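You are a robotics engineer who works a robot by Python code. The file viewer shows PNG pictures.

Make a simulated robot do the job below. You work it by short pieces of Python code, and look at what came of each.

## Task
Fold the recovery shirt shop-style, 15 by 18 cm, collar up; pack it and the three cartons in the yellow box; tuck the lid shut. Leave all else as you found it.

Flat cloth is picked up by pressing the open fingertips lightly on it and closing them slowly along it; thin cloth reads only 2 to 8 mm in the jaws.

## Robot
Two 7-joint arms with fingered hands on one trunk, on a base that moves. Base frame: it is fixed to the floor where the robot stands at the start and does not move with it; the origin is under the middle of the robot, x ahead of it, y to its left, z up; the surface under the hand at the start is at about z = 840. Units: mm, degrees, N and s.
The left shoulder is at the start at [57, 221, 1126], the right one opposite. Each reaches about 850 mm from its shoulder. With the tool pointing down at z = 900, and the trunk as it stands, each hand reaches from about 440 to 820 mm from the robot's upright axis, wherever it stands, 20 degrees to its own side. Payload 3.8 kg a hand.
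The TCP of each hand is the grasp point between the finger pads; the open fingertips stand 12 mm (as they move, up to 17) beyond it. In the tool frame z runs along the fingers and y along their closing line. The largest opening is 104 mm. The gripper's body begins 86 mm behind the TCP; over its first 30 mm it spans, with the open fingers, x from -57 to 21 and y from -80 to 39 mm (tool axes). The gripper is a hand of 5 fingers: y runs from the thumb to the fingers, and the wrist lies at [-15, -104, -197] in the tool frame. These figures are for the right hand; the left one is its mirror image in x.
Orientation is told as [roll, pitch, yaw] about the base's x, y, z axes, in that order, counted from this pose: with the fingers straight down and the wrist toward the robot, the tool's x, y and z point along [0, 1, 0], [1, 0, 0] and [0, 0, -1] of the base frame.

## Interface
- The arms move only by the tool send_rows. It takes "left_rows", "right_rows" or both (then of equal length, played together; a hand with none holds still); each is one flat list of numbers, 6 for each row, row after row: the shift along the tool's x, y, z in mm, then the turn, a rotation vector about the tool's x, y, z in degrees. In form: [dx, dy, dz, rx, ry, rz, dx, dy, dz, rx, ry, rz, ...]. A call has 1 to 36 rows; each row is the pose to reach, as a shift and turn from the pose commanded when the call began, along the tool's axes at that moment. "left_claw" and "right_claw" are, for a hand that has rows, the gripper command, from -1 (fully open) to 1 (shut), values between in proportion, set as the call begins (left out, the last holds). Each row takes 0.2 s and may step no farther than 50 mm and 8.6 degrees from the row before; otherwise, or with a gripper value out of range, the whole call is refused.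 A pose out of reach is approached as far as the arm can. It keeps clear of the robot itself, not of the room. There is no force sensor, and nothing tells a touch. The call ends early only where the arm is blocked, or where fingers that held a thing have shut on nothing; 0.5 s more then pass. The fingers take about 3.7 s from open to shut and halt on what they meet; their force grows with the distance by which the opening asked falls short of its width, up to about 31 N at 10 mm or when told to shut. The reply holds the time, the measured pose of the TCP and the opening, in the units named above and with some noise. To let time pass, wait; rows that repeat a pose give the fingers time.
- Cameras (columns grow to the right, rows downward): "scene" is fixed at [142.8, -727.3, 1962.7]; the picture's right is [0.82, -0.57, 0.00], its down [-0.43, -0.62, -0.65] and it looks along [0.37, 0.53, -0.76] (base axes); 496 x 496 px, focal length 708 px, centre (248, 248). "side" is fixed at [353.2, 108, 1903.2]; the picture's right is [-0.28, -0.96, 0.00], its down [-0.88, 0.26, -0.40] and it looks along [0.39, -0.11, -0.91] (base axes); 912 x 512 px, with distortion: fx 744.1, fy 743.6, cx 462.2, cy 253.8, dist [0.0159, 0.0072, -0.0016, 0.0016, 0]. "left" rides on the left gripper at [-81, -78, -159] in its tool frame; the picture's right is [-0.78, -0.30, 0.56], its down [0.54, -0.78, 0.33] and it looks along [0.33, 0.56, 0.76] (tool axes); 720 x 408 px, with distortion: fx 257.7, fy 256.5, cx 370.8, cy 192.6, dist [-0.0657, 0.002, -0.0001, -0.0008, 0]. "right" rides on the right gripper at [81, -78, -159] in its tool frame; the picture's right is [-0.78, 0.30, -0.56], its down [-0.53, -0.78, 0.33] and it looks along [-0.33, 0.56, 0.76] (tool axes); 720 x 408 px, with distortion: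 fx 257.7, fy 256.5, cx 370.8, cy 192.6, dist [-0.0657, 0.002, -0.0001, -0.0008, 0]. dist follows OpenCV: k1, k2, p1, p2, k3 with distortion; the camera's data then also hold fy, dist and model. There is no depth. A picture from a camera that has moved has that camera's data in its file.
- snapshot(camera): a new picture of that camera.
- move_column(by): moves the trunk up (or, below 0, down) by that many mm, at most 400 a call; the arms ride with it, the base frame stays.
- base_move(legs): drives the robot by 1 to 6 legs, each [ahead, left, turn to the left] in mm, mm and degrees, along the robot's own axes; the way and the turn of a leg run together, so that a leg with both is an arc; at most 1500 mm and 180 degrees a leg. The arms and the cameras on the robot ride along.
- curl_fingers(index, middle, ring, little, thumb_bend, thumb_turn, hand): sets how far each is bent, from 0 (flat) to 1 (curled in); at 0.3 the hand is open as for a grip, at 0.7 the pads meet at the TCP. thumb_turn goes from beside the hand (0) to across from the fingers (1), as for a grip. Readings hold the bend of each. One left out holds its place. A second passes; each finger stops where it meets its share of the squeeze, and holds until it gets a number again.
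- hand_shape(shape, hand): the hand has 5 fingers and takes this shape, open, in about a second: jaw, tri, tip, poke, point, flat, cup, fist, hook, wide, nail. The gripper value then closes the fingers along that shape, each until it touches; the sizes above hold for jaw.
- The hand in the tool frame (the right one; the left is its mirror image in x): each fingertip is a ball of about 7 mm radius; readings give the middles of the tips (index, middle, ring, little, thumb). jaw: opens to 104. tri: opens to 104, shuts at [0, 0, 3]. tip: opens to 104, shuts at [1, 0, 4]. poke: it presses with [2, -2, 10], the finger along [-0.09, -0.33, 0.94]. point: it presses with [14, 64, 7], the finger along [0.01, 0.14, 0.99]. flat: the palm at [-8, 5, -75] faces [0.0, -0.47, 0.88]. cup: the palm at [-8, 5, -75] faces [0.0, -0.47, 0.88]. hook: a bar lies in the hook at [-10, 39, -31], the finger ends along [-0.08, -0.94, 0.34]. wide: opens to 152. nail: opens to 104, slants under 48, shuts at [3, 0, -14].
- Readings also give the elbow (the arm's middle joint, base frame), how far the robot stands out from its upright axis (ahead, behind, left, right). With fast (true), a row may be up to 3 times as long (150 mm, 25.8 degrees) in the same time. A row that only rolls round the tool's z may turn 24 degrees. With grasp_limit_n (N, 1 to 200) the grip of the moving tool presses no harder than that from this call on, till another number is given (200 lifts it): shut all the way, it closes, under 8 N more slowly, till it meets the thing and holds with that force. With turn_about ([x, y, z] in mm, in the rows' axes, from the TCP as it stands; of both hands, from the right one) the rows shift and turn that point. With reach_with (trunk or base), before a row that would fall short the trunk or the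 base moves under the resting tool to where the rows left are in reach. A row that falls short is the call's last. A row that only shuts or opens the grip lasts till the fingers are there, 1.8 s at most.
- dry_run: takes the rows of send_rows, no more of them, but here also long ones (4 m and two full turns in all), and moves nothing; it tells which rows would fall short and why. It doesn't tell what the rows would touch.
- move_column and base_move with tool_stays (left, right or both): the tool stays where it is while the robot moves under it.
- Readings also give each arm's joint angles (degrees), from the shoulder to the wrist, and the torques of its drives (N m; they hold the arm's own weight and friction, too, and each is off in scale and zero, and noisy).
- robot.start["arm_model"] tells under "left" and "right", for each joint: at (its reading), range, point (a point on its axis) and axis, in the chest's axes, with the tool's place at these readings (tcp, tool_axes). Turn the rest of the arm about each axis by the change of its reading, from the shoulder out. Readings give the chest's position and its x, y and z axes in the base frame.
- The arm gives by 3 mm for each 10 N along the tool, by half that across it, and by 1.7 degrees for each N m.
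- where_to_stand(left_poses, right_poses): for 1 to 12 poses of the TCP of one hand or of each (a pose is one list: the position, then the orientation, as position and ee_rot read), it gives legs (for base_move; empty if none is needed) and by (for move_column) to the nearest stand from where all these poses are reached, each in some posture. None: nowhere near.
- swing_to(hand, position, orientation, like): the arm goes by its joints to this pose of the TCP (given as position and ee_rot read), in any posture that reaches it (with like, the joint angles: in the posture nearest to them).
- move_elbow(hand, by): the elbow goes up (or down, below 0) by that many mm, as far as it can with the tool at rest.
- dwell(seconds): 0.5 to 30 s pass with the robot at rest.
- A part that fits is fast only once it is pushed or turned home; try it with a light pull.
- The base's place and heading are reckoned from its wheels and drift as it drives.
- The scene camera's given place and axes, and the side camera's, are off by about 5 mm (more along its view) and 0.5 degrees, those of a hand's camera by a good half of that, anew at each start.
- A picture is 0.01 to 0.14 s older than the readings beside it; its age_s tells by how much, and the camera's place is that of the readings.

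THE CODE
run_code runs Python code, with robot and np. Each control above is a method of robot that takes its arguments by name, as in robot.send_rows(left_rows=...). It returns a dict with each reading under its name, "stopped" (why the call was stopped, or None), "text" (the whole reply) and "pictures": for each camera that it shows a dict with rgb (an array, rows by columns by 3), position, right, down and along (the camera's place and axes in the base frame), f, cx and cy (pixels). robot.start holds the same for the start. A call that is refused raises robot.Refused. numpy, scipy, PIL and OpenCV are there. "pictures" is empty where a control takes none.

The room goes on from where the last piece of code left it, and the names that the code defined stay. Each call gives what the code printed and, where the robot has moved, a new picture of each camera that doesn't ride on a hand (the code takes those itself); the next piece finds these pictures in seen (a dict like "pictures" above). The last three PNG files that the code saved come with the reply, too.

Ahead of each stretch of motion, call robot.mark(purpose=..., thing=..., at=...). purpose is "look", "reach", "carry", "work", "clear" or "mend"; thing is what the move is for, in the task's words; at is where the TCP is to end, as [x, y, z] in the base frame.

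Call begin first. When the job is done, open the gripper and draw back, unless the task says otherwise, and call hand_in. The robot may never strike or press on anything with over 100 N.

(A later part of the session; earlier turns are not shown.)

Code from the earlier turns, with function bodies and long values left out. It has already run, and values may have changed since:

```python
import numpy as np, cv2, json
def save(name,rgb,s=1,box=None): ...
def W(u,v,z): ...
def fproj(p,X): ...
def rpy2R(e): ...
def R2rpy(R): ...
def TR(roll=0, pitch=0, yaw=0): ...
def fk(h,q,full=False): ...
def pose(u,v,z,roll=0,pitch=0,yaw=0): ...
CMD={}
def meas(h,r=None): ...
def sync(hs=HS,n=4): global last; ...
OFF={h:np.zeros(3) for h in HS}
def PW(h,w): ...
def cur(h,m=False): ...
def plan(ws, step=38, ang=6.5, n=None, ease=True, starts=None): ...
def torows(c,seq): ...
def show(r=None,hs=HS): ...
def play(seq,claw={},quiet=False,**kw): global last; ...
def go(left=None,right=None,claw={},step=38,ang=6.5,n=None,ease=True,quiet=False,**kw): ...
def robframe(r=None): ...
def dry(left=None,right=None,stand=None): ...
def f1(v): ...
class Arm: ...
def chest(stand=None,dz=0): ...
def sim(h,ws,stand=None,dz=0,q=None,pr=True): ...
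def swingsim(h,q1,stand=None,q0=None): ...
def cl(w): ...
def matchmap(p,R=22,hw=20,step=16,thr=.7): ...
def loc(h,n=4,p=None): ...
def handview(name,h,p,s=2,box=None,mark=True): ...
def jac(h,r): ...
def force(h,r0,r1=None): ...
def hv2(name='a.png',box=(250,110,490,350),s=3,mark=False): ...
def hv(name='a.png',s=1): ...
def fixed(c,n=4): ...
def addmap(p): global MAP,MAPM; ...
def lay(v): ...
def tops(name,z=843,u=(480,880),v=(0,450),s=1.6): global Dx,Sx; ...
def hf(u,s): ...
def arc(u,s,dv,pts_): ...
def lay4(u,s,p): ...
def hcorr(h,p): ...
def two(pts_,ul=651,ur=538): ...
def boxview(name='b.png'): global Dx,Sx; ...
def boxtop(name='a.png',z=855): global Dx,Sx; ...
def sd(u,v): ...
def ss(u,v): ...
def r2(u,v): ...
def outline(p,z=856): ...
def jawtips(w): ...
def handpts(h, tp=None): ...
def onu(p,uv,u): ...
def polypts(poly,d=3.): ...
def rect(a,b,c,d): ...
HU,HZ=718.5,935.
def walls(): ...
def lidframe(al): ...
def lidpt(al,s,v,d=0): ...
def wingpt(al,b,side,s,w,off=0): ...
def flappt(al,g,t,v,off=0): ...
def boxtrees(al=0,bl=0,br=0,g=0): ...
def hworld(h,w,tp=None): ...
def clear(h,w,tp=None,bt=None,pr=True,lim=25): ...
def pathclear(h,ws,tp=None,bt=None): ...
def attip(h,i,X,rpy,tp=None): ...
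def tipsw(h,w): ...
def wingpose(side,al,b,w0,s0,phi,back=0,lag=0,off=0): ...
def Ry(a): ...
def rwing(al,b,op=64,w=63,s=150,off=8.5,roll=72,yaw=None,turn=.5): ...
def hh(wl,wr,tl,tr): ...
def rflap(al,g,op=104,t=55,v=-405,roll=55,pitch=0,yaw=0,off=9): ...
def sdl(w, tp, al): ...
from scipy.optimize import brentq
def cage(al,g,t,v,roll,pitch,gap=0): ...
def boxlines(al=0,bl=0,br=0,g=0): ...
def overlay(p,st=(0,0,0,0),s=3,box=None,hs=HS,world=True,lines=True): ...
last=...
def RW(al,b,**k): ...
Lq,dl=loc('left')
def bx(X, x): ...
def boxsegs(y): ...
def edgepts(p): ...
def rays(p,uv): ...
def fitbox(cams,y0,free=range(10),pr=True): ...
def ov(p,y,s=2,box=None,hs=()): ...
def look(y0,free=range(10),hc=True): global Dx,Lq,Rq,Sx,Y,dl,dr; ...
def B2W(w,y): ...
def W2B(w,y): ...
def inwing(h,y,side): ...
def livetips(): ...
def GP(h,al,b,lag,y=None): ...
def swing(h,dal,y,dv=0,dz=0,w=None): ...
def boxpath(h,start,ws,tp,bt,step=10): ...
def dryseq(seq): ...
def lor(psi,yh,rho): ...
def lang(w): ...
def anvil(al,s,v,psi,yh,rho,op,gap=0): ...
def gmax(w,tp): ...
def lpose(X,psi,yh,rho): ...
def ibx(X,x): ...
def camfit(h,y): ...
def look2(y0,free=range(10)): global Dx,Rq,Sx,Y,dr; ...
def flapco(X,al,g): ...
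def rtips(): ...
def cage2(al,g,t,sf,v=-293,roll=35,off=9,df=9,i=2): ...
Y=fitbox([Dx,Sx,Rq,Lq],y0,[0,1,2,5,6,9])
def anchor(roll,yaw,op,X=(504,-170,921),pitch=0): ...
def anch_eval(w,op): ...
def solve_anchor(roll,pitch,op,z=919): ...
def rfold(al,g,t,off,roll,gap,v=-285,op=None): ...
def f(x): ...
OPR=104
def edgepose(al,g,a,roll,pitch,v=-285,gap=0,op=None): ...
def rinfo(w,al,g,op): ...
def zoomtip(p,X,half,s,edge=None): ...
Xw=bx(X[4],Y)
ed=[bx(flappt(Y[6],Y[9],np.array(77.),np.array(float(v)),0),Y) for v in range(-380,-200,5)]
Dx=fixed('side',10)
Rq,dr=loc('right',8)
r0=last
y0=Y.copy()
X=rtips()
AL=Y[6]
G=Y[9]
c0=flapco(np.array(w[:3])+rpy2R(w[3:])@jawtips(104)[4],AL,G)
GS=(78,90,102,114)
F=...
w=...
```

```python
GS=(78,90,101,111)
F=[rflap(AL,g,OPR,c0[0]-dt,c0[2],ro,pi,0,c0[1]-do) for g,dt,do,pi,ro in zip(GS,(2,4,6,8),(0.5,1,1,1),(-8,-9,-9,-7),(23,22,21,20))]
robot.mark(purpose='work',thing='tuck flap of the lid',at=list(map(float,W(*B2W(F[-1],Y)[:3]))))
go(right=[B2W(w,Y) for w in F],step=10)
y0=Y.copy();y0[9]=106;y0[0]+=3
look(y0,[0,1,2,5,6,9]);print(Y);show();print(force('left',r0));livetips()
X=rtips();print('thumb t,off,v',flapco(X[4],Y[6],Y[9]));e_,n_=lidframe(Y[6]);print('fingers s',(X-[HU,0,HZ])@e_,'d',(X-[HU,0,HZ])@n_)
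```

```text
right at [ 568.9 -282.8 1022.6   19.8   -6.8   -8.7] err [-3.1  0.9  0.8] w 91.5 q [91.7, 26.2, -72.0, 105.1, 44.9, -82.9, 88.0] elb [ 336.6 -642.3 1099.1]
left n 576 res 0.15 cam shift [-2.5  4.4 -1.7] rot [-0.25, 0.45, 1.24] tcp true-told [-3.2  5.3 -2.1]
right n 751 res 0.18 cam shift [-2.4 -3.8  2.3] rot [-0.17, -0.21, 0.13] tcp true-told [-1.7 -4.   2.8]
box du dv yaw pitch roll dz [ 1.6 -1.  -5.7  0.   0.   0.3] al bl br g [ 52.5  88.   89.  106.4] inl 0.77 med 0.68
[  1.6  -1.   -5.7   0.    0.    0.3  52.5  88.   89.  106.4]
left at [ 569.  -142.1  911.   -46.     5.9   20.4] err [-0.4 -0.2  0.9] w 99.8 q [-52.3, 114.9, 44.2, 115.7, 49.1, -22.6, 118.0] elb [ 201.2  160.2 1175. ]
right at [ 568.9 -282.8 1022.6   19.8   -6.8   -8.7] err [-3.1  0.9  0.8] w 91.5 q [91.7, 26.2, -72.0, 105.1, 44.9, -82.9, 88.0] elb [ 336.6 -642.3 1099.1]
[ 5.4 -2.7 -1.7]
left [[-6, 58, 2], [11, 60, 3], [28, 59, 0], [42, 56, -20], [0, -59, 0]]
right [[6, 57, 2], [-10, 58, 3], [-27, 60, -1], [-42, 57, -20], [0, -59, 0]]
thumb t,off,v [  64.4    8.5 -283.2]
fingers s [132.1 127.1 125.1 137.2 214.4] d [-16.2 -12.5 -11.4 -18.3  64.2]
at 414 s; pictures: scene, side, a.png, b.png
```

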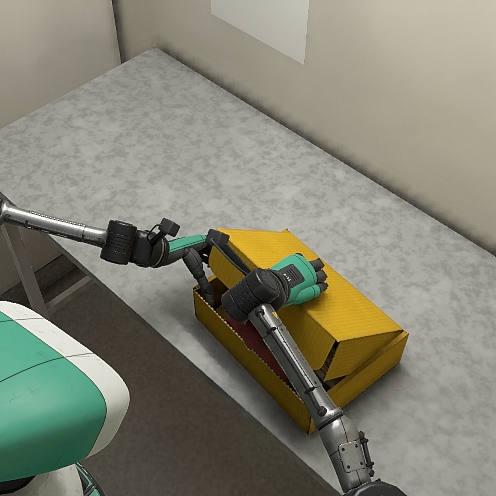

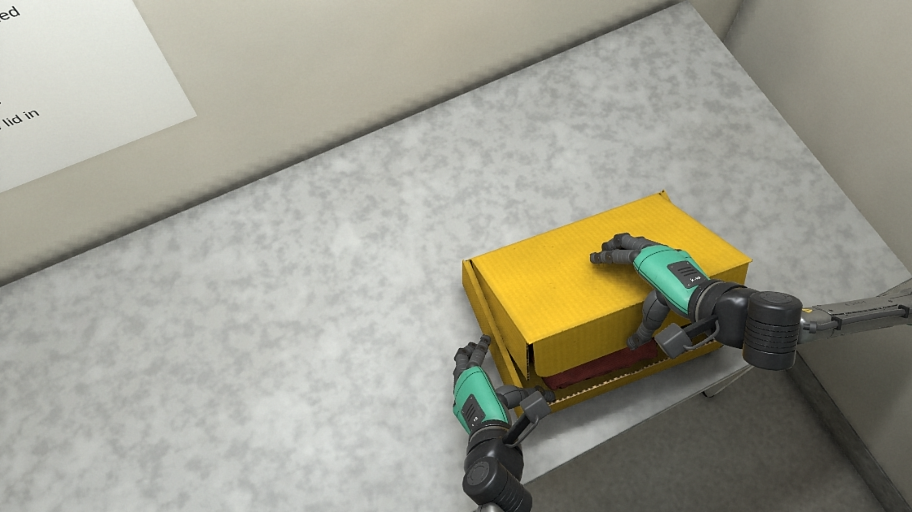

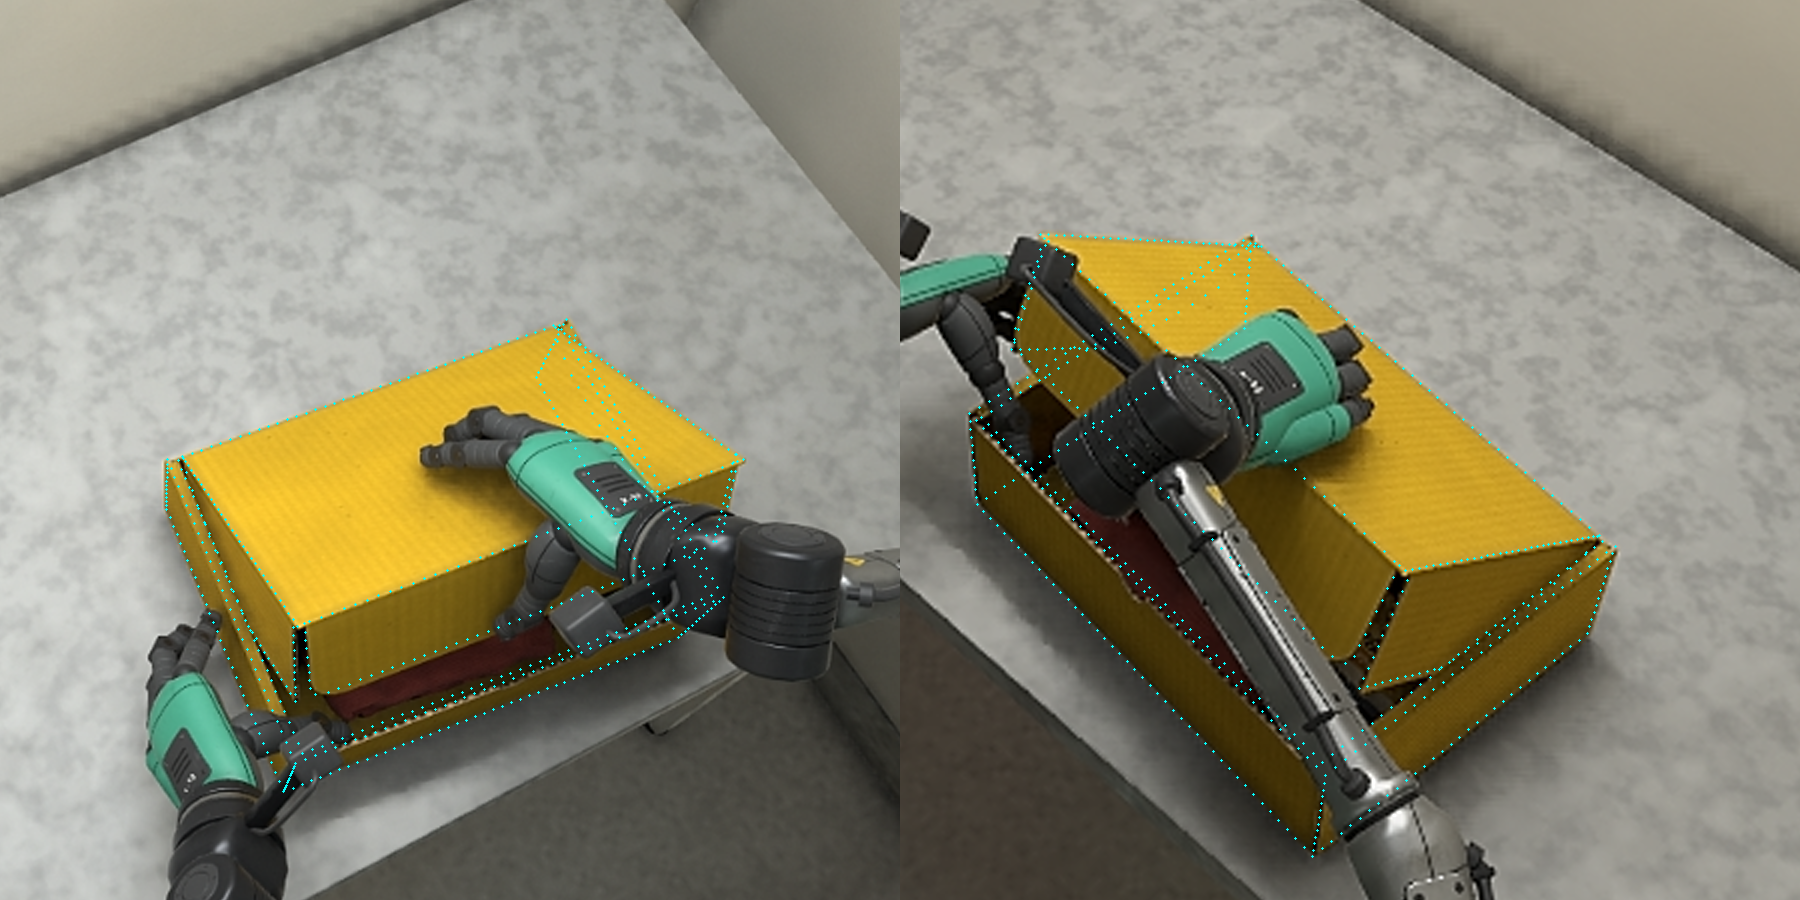

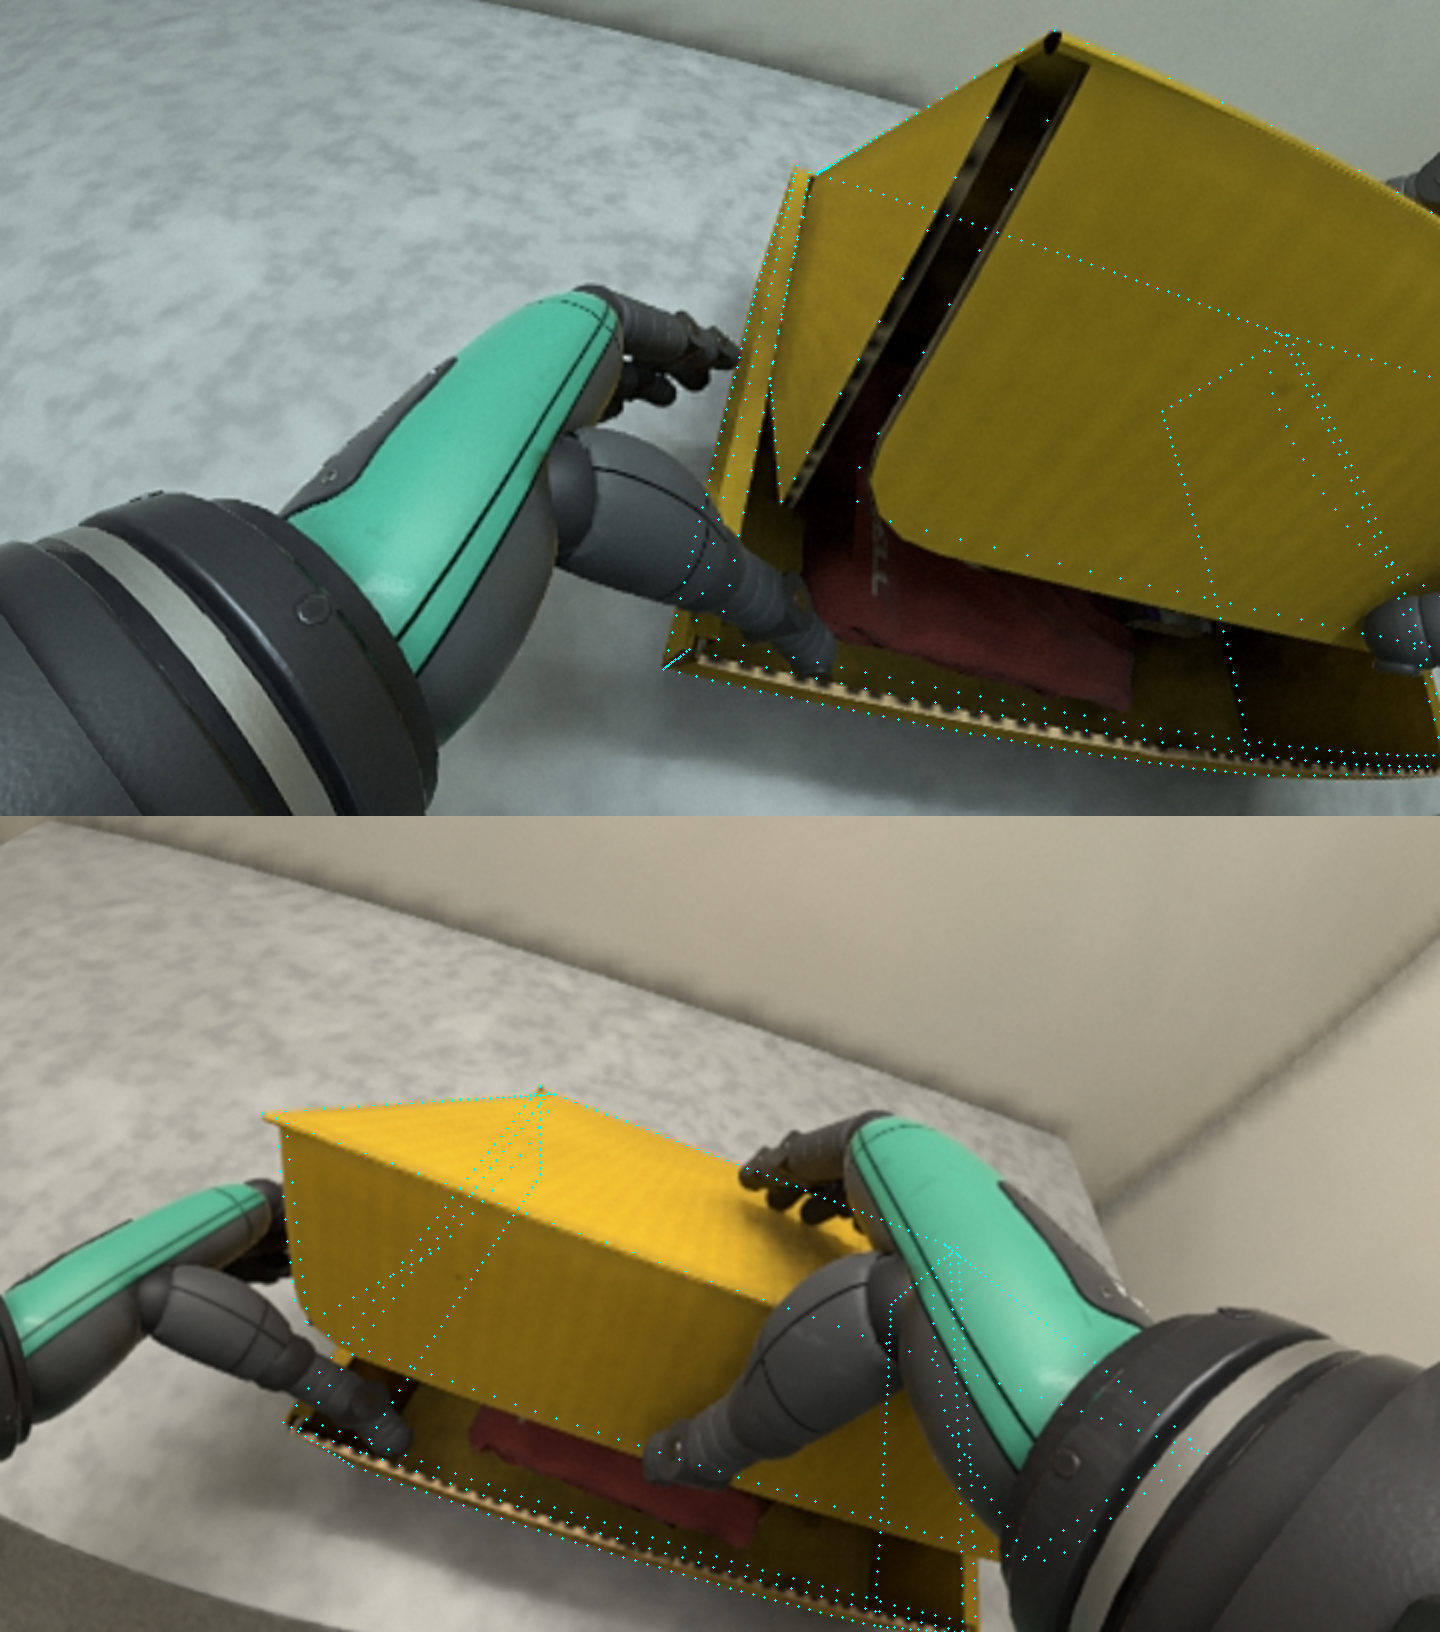

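```python
OFF['right']=-dr;OFF['left']=-dl
AL=Y[6];G=Y[9]
w=W2B(cur('right'),Y);c0=flapco(np.array(w[:3])+rpy2R(w[3:])@jawtips(104)[4],AL,G);print(np.round(w,1),c0,sdl(w,jawtips(104),AL))
OPR=95
K0=rflap(AL,G+6.5,OPR,c0[0]-1,c0[2]-2,16,-2.5,w[5],c0[1]);rinfo(K0,AL,G+6.5,OPR)
e_,n_=lidframe(AL);Z=jawtips(OPR)@rpy2R(K0[3:]).T+K0[:3]-[HU,0,HZ];print('s',Z@e_,'d',Z@n_)
Z=jawtips(104)@rpy2R(w[3:]).T+w[:3]-[HU,0,HZ];print('cmd now s',Z@e_,'d',Z@n_)
wl0=np.array(W2B(cur('left',True),Y));print(np.round(wl0,1),anch_eval(wl0,104))
PL=[list(wl0+[6,3,3,0,0,0]),list(wl0+[5,28,34,-3,0,0]),list(wl0+[-12,72,72,-6,0,0]),list(wl0+[-35,105,95,-8,0,0])]
o=boxpath('left',wl0,PL,jawtips(104),boxtrees(AL+1.5,88,89,112),step=4)
for w_ in o[:14]:
    c=clear('left',w_,jawtips(104),boxtrees(AL+1.5,88,89,112),False);print(np.round(w_[:3]),np.round(anch_eval(w_,104),1),c['wingL'])
```

```text
[ 570.  -286.5 1021.9   20.    -7.    -3.3] [  66.3    5.8 -282.1] (np.float64(4.664843419399217), 'f2', np.float64(122.0))
113 [ 573. -288. 1015.   16.   -2.   -3.] thumb [  65.    6. -284.] (-3.1, 'thumb') lid [-4.2, 'f2', 118] palm 13
s [120.6 118.1 117.6 128.5 204.4] d [ -9.2  -4.8  -4.3 -12.1  62.4]
cmd now s [127.2 123.7 122.4 134.2 211.3] d [-19.3 -14.4 -13.2 -19.6  65.2]
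[ 552.5 -145.6  911.1  -46.     5.9   26.1] (np.float64(-8.941999936308042), np.float64(-1.9281290627775292), np.float64(2.4627949168181633))
left 39 {'walls': (-4.9, 'thumb', 0, [557, -144, 913]), 'wingL': (13.2, 'thumb', 1, [559, -142, 914])}
[ 557. -144.  913.] [-4.9 -1.8  3.8] (14.3, 'thumb')
[ 559. -142.  914.] [-2.9 -1.7  5.8] (13.2, 'thumb')
[ 559. -140.  917.] [-2.  -0.8  8. ] (13.6, 'thumb')
[ 559. -138.  919.] [-0.5 -1.2 10.3] (14.1, 'thumb')
[ 559. -135.  922.] [ 0.4 -0.2 12.7] (14.0, 'thumb')
[ 559. -133.  926.] [ 1.7  0.4 15.2] (14.3, 'thumb')
[ 559. -130.  929.] [ 2.8  1.4 17.7] (14.5, 'thumb')
[ 559. -128.  932.] [ 4.1  2.3 20.2] (14.6, 'thumb')
[ 558. -125.  936.] [ 5.1  3.4 22.8] (15.3, 'thumb')
[ 558. -123.  939.] [ 6.4  4.4 25.4] (15.2, 'thumb')
[ 558. -120.  942.] [ 8.2  5.2 28.1] (14.8, 'thumb')
[ 557. -117.  945.] [10.2  7.  31. ] (14.7, 'thumb')
[ 557. -115.  948.] [12.2  9.2 34.1] (14.4, 'thumb')
[ 556. -112.  951.] [14.3 12.  37.4] (14.7, 'thumb')
at 414 s; pictures: none, as the robot has not moved
```

```python
K0=rflap(AL,G+6.5,OPR,c0[0]-1,c0[2]-2,16,-4,w[5],c0[1])
K0w=B2W(K0,Y)
robot.mark(purpose='work',thing='lid and tuck flap of the yellow box',at=list(map(float,W(*K0w[:3]))))
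go(right=[K0w],claw={'right':cl(OPR-2)},n=3,ease=False);livetips()
Ka=[swing('right',d,Y,w=K0w) for d in (4,8)]
seq=plan({'left':[PW('left',B2W(w_,Y)) for w_ in PL]},step=20)
N=len(seq['left']);sr=plan({'right':[PW('right',w_) for w_ in Ka]},n=N-4)['right']
seq['right']=[CMD['right']]*4+sr
t=dryseq(seq);print(N,len(seq['right']),t)
look(Y+[0,0,0,0,0,0,0,0,0,5],[0,1,2,5,6,9]);print(Y)
X=rtips();print('thumb t,off,v',flapco(X[4],Y[6],Y[9]));e_,n_=lidframe(Y[6]);print('fingers s',(X-[HU,0,HZ])@e_,'d',(X-[HU,0,HZ])@n_)
```

```text
right at [ 573.8 -284.2 1019.9   16.4   -4.3   -8.8] err [-1.6  1.6  3.3] w 89.9 q [93.0, 23.7, -72.1, 100.9, 47.7, -85.5, 85.2] elb [ 341.  -629.9 1105. ]
left [[-6, 58, 2], [11, 60, 3], [28, 59, 0], [42, 56, -20], [0, -58, 0]]
right [[6, 52, 3], [-10, 53, 3], [-27, 55, -1], [-43, 53, -18], [0, -57, 1]]
10 10 every row is in reach
left n 580 res 0.14 cam shift [-2.6  4.1 -1.6] rot [-0.21, 0.41, 1.24] tcp true-told [-3.2  5.1 -2.1]
right n 758 res 0.18 cam shift [-2.8 -4.1  2.9] rot [0.01, -0.25, 0.1] tcp true-told [-2.  -3.9  3.3]
box du dv yaw pitch roll dz [ 1.4 -0.9 -5.7  0.   0.   0.7] al bl br g [ 52.6  88.   89.  108.1] inl 0.76 med 0.70
[  1.4  -0.9  -5.7   0.    0.    0.7  52.6  88.   89.  108.1]
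thumb t,off,v [  62.5    3.7 -282.6]
fingers s [126.7 124.8 123.5 132.7 208.7] d [-10.9  -9.1  -8.7 -15.9  60.5]
at 416 s; pictures: scene, side, a.png, b.png
```

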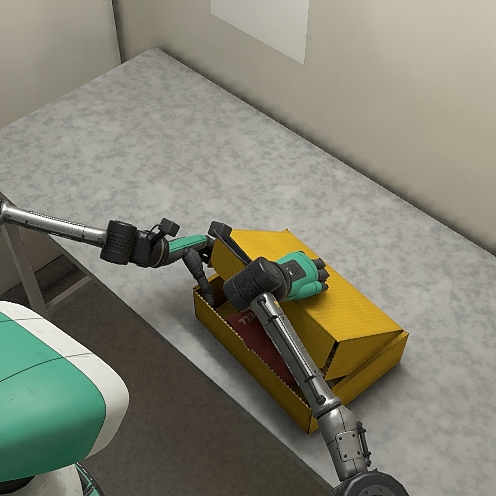

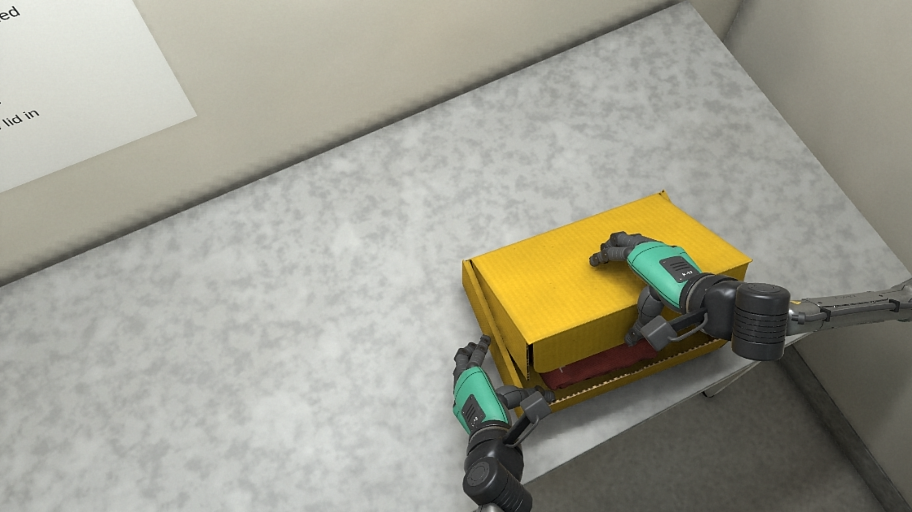

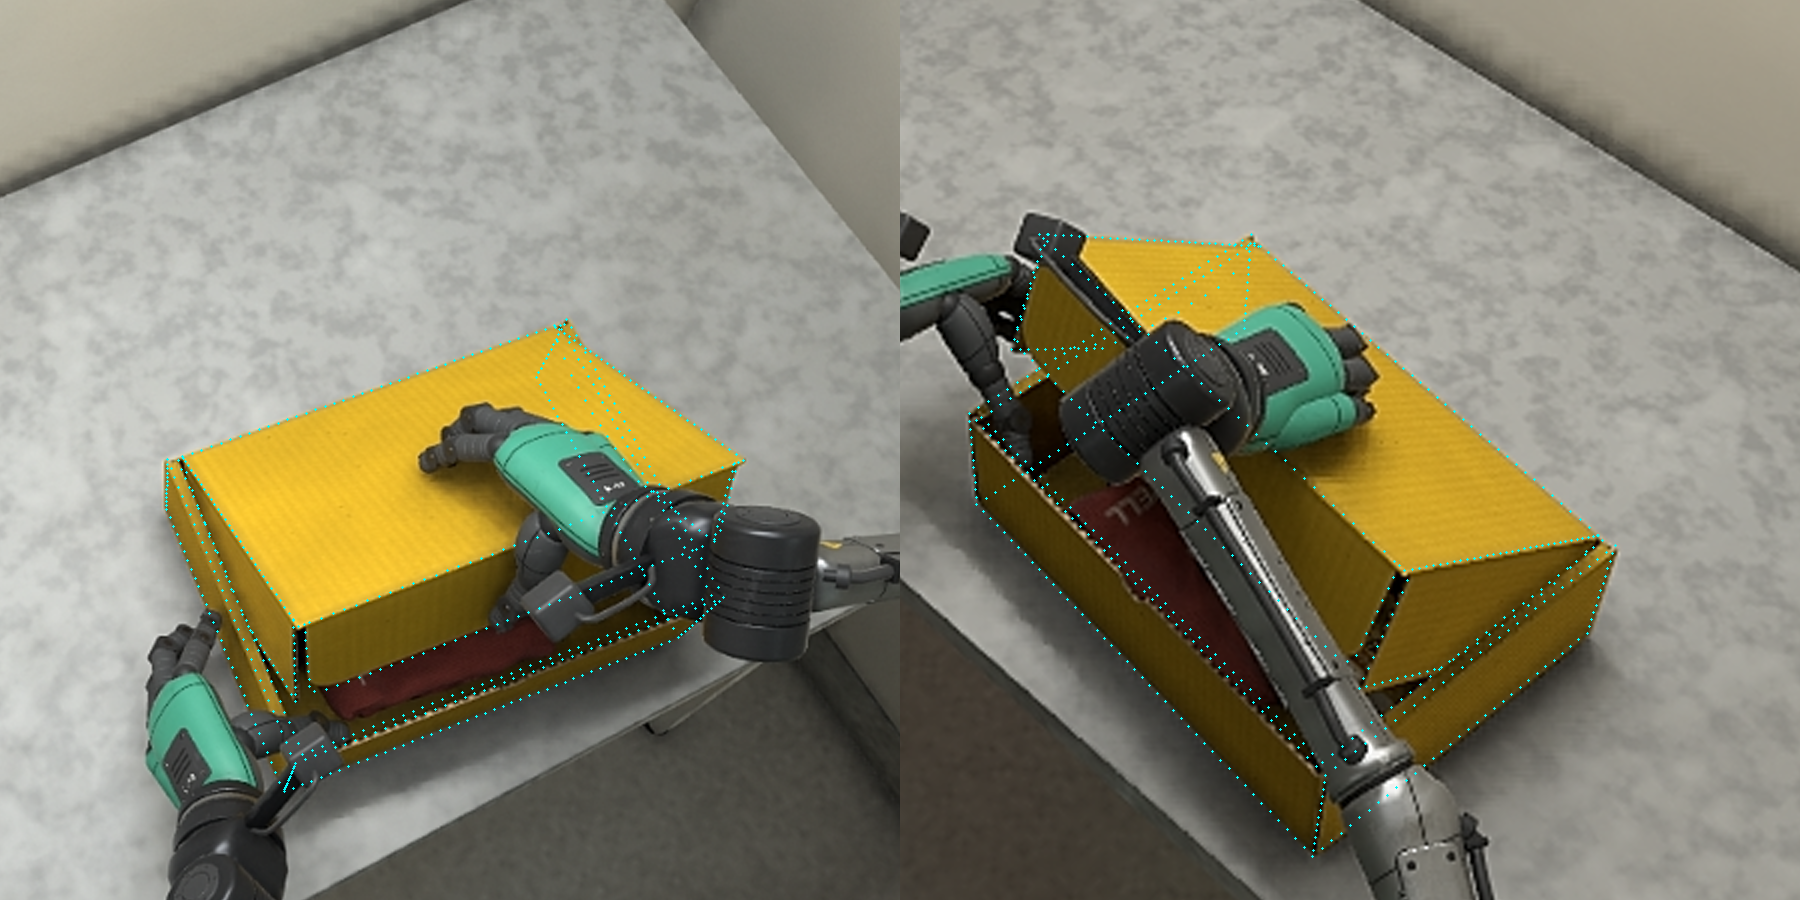

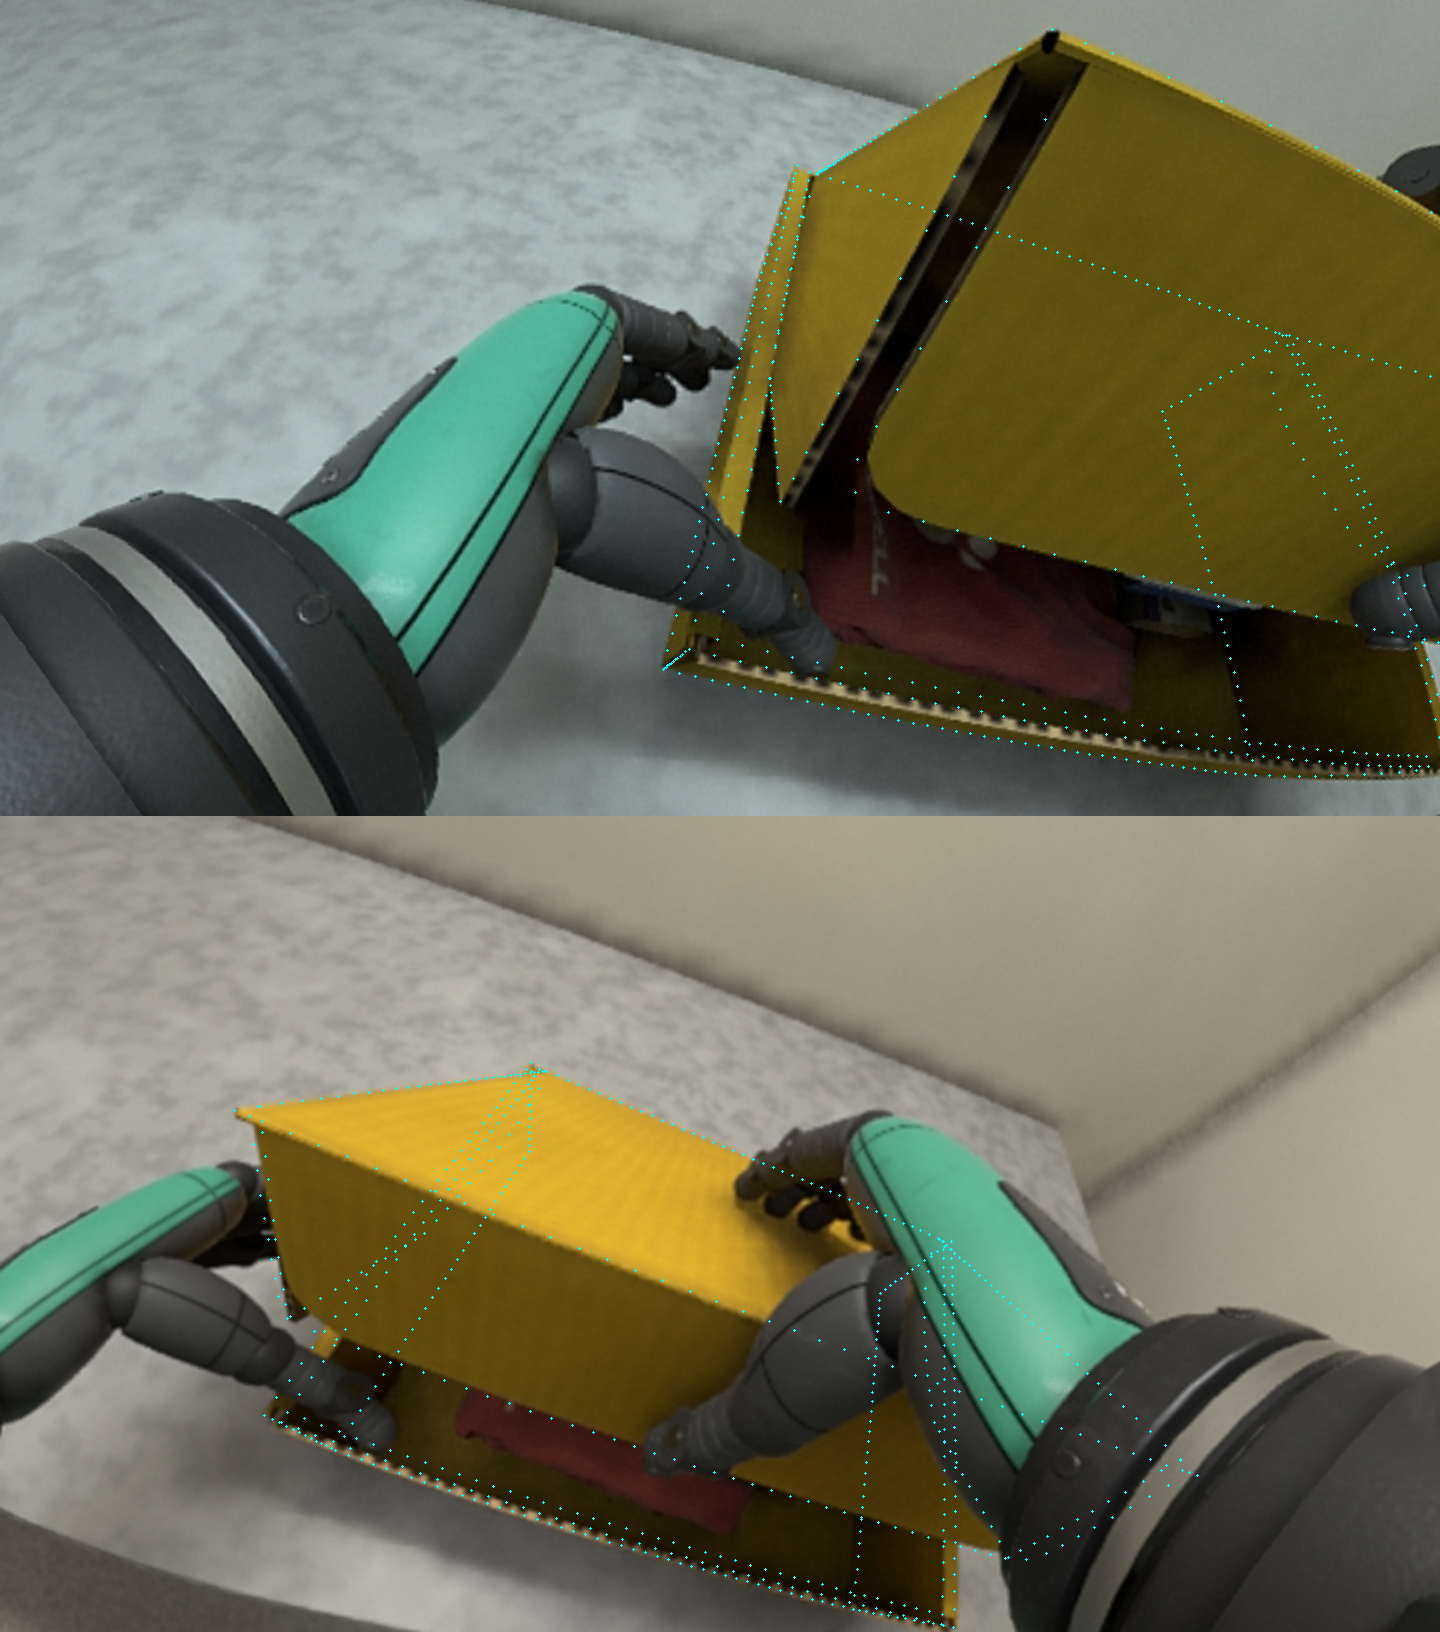

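```python
Ka=[swing('right',d,Y,w=cur('right')) for d in (4.5,9,13.5)]
seq=plan({'left':[PW('left',B2W(w_,Y)) for w_ in PL]},step=17)
N=len(seq['left']);sr=plan({'right':[PW('right',w_) for w_ in Ka]},n=N-4)['right']
seq['right']=[CMD['right']]*4+sr
t=dryseq(seq);print(N,len(seq['right']),t)
if 'fall short' not in t:
    robot.mark(purpose='work',thing='lid and tuck flap of the yellow box',at=list(map(float,W(*Ka[-1][:3]))))
    play(seq)
    look(Y+[0,0,0,0,0,0,13,0,0,0],[0,1,2,5,6,9]);print(Y);livetips()
    X=rtips();print('thumb t,off,v',flapco(X[4],Y[6],Y[9]),X[4]);e_,n_=lidframe(Y[6]);print('fingers s',(X-[HU,0,HZ])@e_,'d',(X-[HU,0,HZ])@n_)
    print('tip',flappt(Y[6],Y[9],np.array(79.),np.array(-290.),0))
```

```text
11 11 every row is in reach
left at [ 543.3  -33.7 1006.6  -54.     5.5   20.4] err [-1.   0.3  0.5] w 99.8 q [-24.3, 87.8, 33.8, 115.9, 94.9, -32.8, 63.5] elb [  90.1  197.1 1117.9]
right at [ 559.1 -283.7  983.2   16.8  -17.9   -8.9] err [-1.2  0.7  2.7] w 89.9 q [88.3, 27.2, -79.8, 112.7, 27.4, -83.7, 94.8] elb [ 331.9 -645.4 1080. ]
left n 996 res 0.18 cam shift [-4.   0.3 -2.6] rot [-0.7, 0.75, 0.11] tcp true-told [-6.  -1.5 -3.1]
right n 445 res 0.20 cam shift [-2.3 -3.7  4.1] rot [-0.17, 0.04, 0.18] tcp true-told [-2.3 -3.7  4.2]
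box du dv yaw pitch roll dz [ 2.1 -1.7 -5.9  0.   0.   0.4] al bl br g [ 65.9  88.   89.  110.7] inl 0.78 med 0.59
[  2.1  -1.7  -5.9   0.    0.    0.4  65.9  88.   89.  110.7]
left [[-6, 58, 2], [11, 59, 3], [27, 59, 0], [42, 56, -19], [0, -61, 1]]
right [[6, 53, 4], [-10, 53, 3], [-28, 53, -1], [-42, 53, -18], [-1, -57, 2]]
thumb t,off,v [  62.     6.1 -284. ] [ 503.8 -284.   964.9]
fingers s [127.3 124.5 123.3 133.3 208.3] d [-11.7  -8.9  -9.1 -17.   60.2]
tip [ 508.8 -290.   947.7]
at 418 s; pictures: scene, side, a.png, b.png
```

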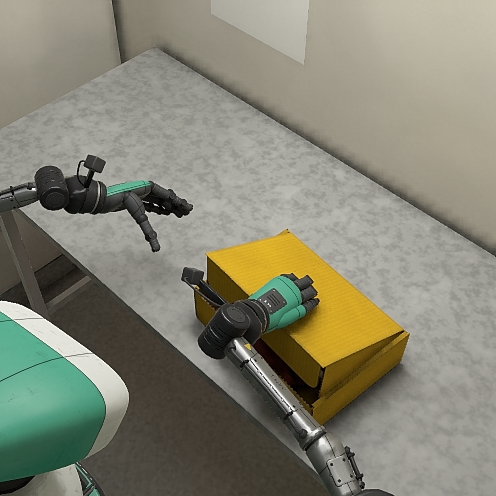

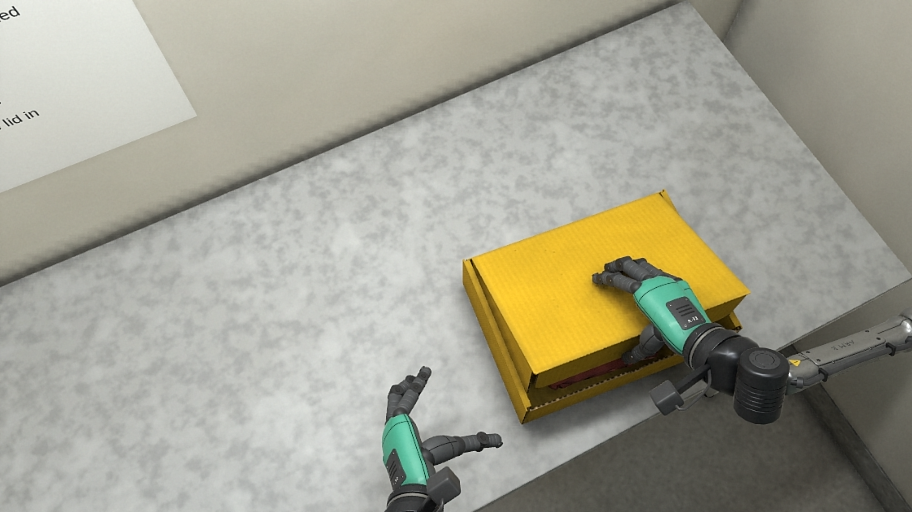

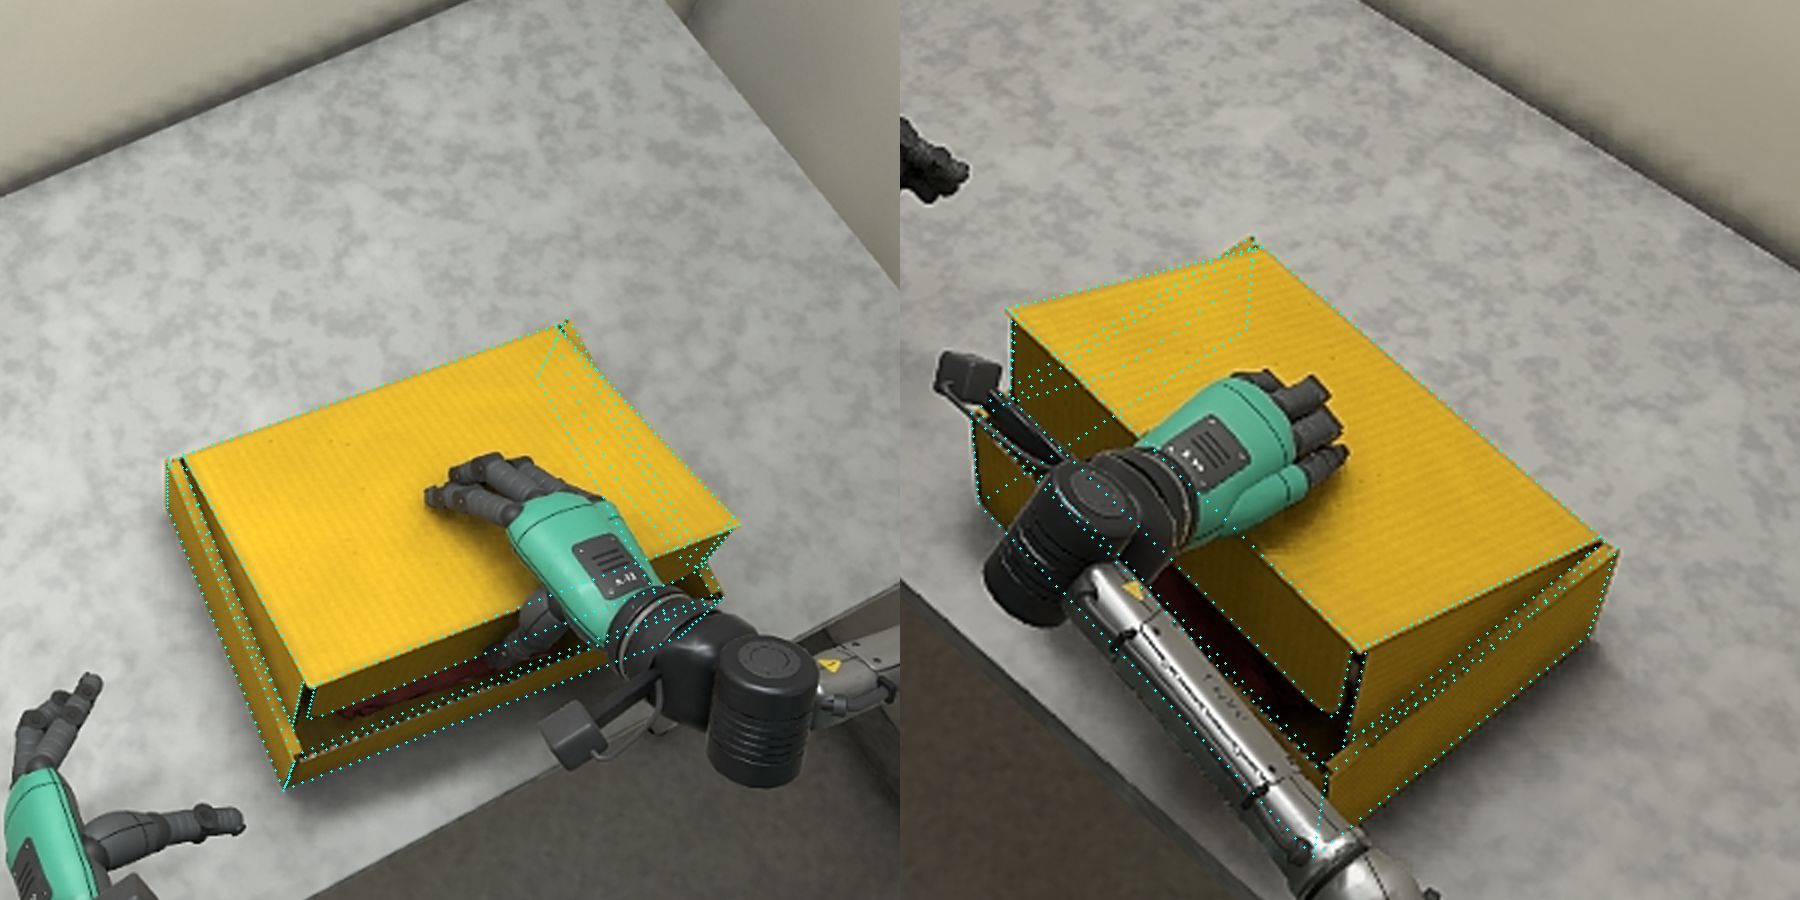

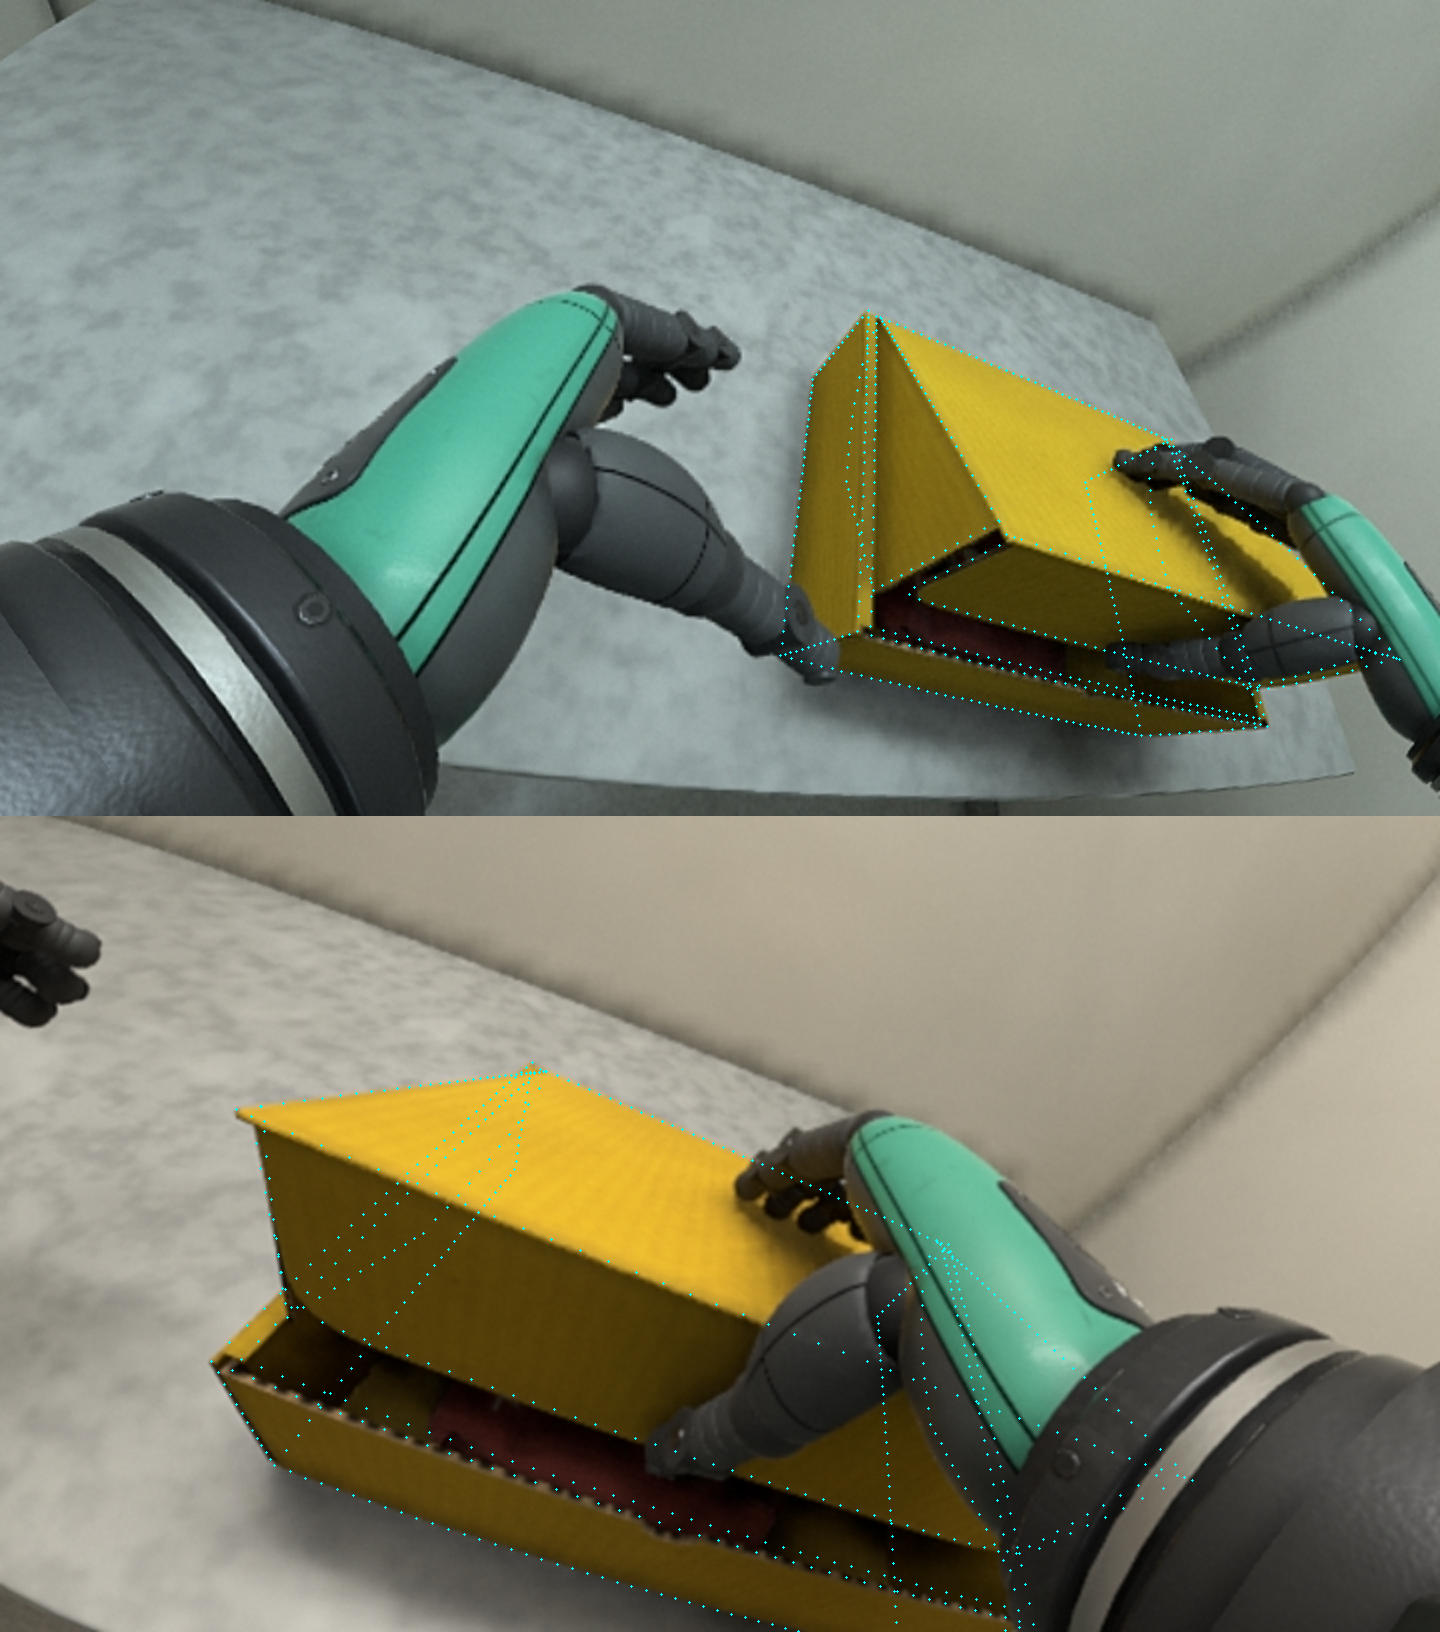

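```python
OFF['right']=-dr;OFF['left']=-dl
AL=Y[6];w=W2B(cur('right'),Y);tpn=np.array([[6,53,4],[-10,53,3],[-28,53,-1],[-42,53,-18],[-1,-57,2.]])
e_,n_=lidframe(AL);Z=tpn@rpy2R(w[3:]).T+w[:3];sF,dF,vF=(Z[1]-[HU,0,HZ])@e_,(Z[1]-[HU,0,HZ])@n_,Z[1][1];print(np.round(w,1),sF,dF,vF,'thumb cmd',Z[4])
R_now=rpy2R(w[3:])
def press(al,zt,s,d=None):
    Xf=lidpt(al,np.array(float(s)),np.array(vF),np.array(dF if d is None else d))
    def pose(dp):
        R=Ry(dp)@R_now;return Xf-R@tpn[1],R
    dp=brentq(lambda dp:(pose(dp)[0]+pose(dp)[1]@tpn[4])[2]-zt,-15,35);p,R=pose(dp)
    return list(p)+list(R2rpy(R))
Kp=[W2B(swing('right',4.3,Y),Y)]+[press(al,zt,s) for al,zt,s in ((73.5,945,sF-1),(77,945,sF-2))]
for w_,al in zip(Kp,(AL+4.3,73.5,77)):
    th=np.array(w_[:3])+rpy2R(w_[3:])@tpn[4];c=clear('right',w_,tpn,boxtrees(al,88,89,102),False)
    print(np.round(w_,1),np.round(th),c['walls'],c['flap'],c['lid'])
seq=plan({'right':[PW('right',B2W(w_,Y)) for w_ in Kp]},step=7,ang=2.5);t=dryseq(seq);print(len(seq['right']),t)
if 'fall short' not in t:
    robot.mark(purpose='work',thing='tuck flap of the yellow box',at=list(map(float,W(*B2W(Kp[-1],Y)[:3]))))
    r0=last;play(seq)
    y0=Y.copy();y0[6]=76.5;y0[9]=104
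    look(y0,[0,1,2,5,6,9]);print(Y);livetips()
    X=rtips();print('thumb t,off,v',flapco(X[4],Y[6],Y[9]),X[4]);e_,n_=lidframe(Y[6]);print('fingers s',(X-[HU,0,HZ])@e_,'d',(X-[HU,0,HZ])@n_)
```

```text
[ 556.9 -287.2  981.9   17.   -17.5   -3.3] 123.68132986860944 -7.470237625060377 -298.87901602345886 thumb cmd [ 503.2 -284.5  962.6]
[ 553.8 -287.2  969.6   17.3  -21.8   -3.4] [ 502. -285.  946.] (5.9, 'thumb') (-8.1, 'thumb') (-2.4, 'f2')
[ 551.5 -287.2  965.4   17.1  -18.8   -3.3] [ 498. -285.  945.] (2.9, 'thumb') (-8.2, 'thumb') (-2.4, 'f2')
[ 549.5 -287.2  961.7   16.9  -14.8   -3.2] [ 495. -285.  945.] (2.1, 'thumb') (-4.7, 'thumb') (-2.3, 'f2')
7 every row is in reach
right at [ 550.4 -283.1  965.6   16.7  -15.9   -8.9] err [-2.   0.2  3.9] w 89.8 q [87.3, 27.6, -81.1, 113.3, 27.8, -83.3, 96.2] elb [ 330.4 -648.1 1074. ]
left n 1008 res 0.19 cam shift [-4.1  0.4 -2.6] rot [-0.69, 0.77, 0.11] tcp true-told [-6.2 -1.5 -3.1]
right n 428 res 0.21 cam shift [-2.9 -2.9  3.3] rot [-0.26, -0.13, 0.11] tcp true-told [-2.5 -3.4  3.8]
box du dv yaw pitch roll dz [ 2.4 -1.6 -6.   0.   0.   0.6] al bl br g [ 76.9  88.   89.  105.9] inl 0.77 med 0.63
[  2.4  -1.6  -6.    0.    0.    0.6  76.9  88.   89.  105.9]
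left [[-6, 58, 2], [11, 59, 3], [27, 59, 0], [42, 56, -19], [0, -61, 1]]
right [[6, 53, 3], [-11, 54, 4], [-26, 53, 0], [-43, 53, -18], [0, -55, 1]]
thumb t,off,v [  38.6    7.6 -286.4] [ 494.2 -286.4  946.9]
fingers s [125.9 123.7 123.6 130.6 221.2] d [-13.  -10.6  -9.9 -19.5  39.2]
at 421 s; pictures: scene, side, a.png, b.png
```

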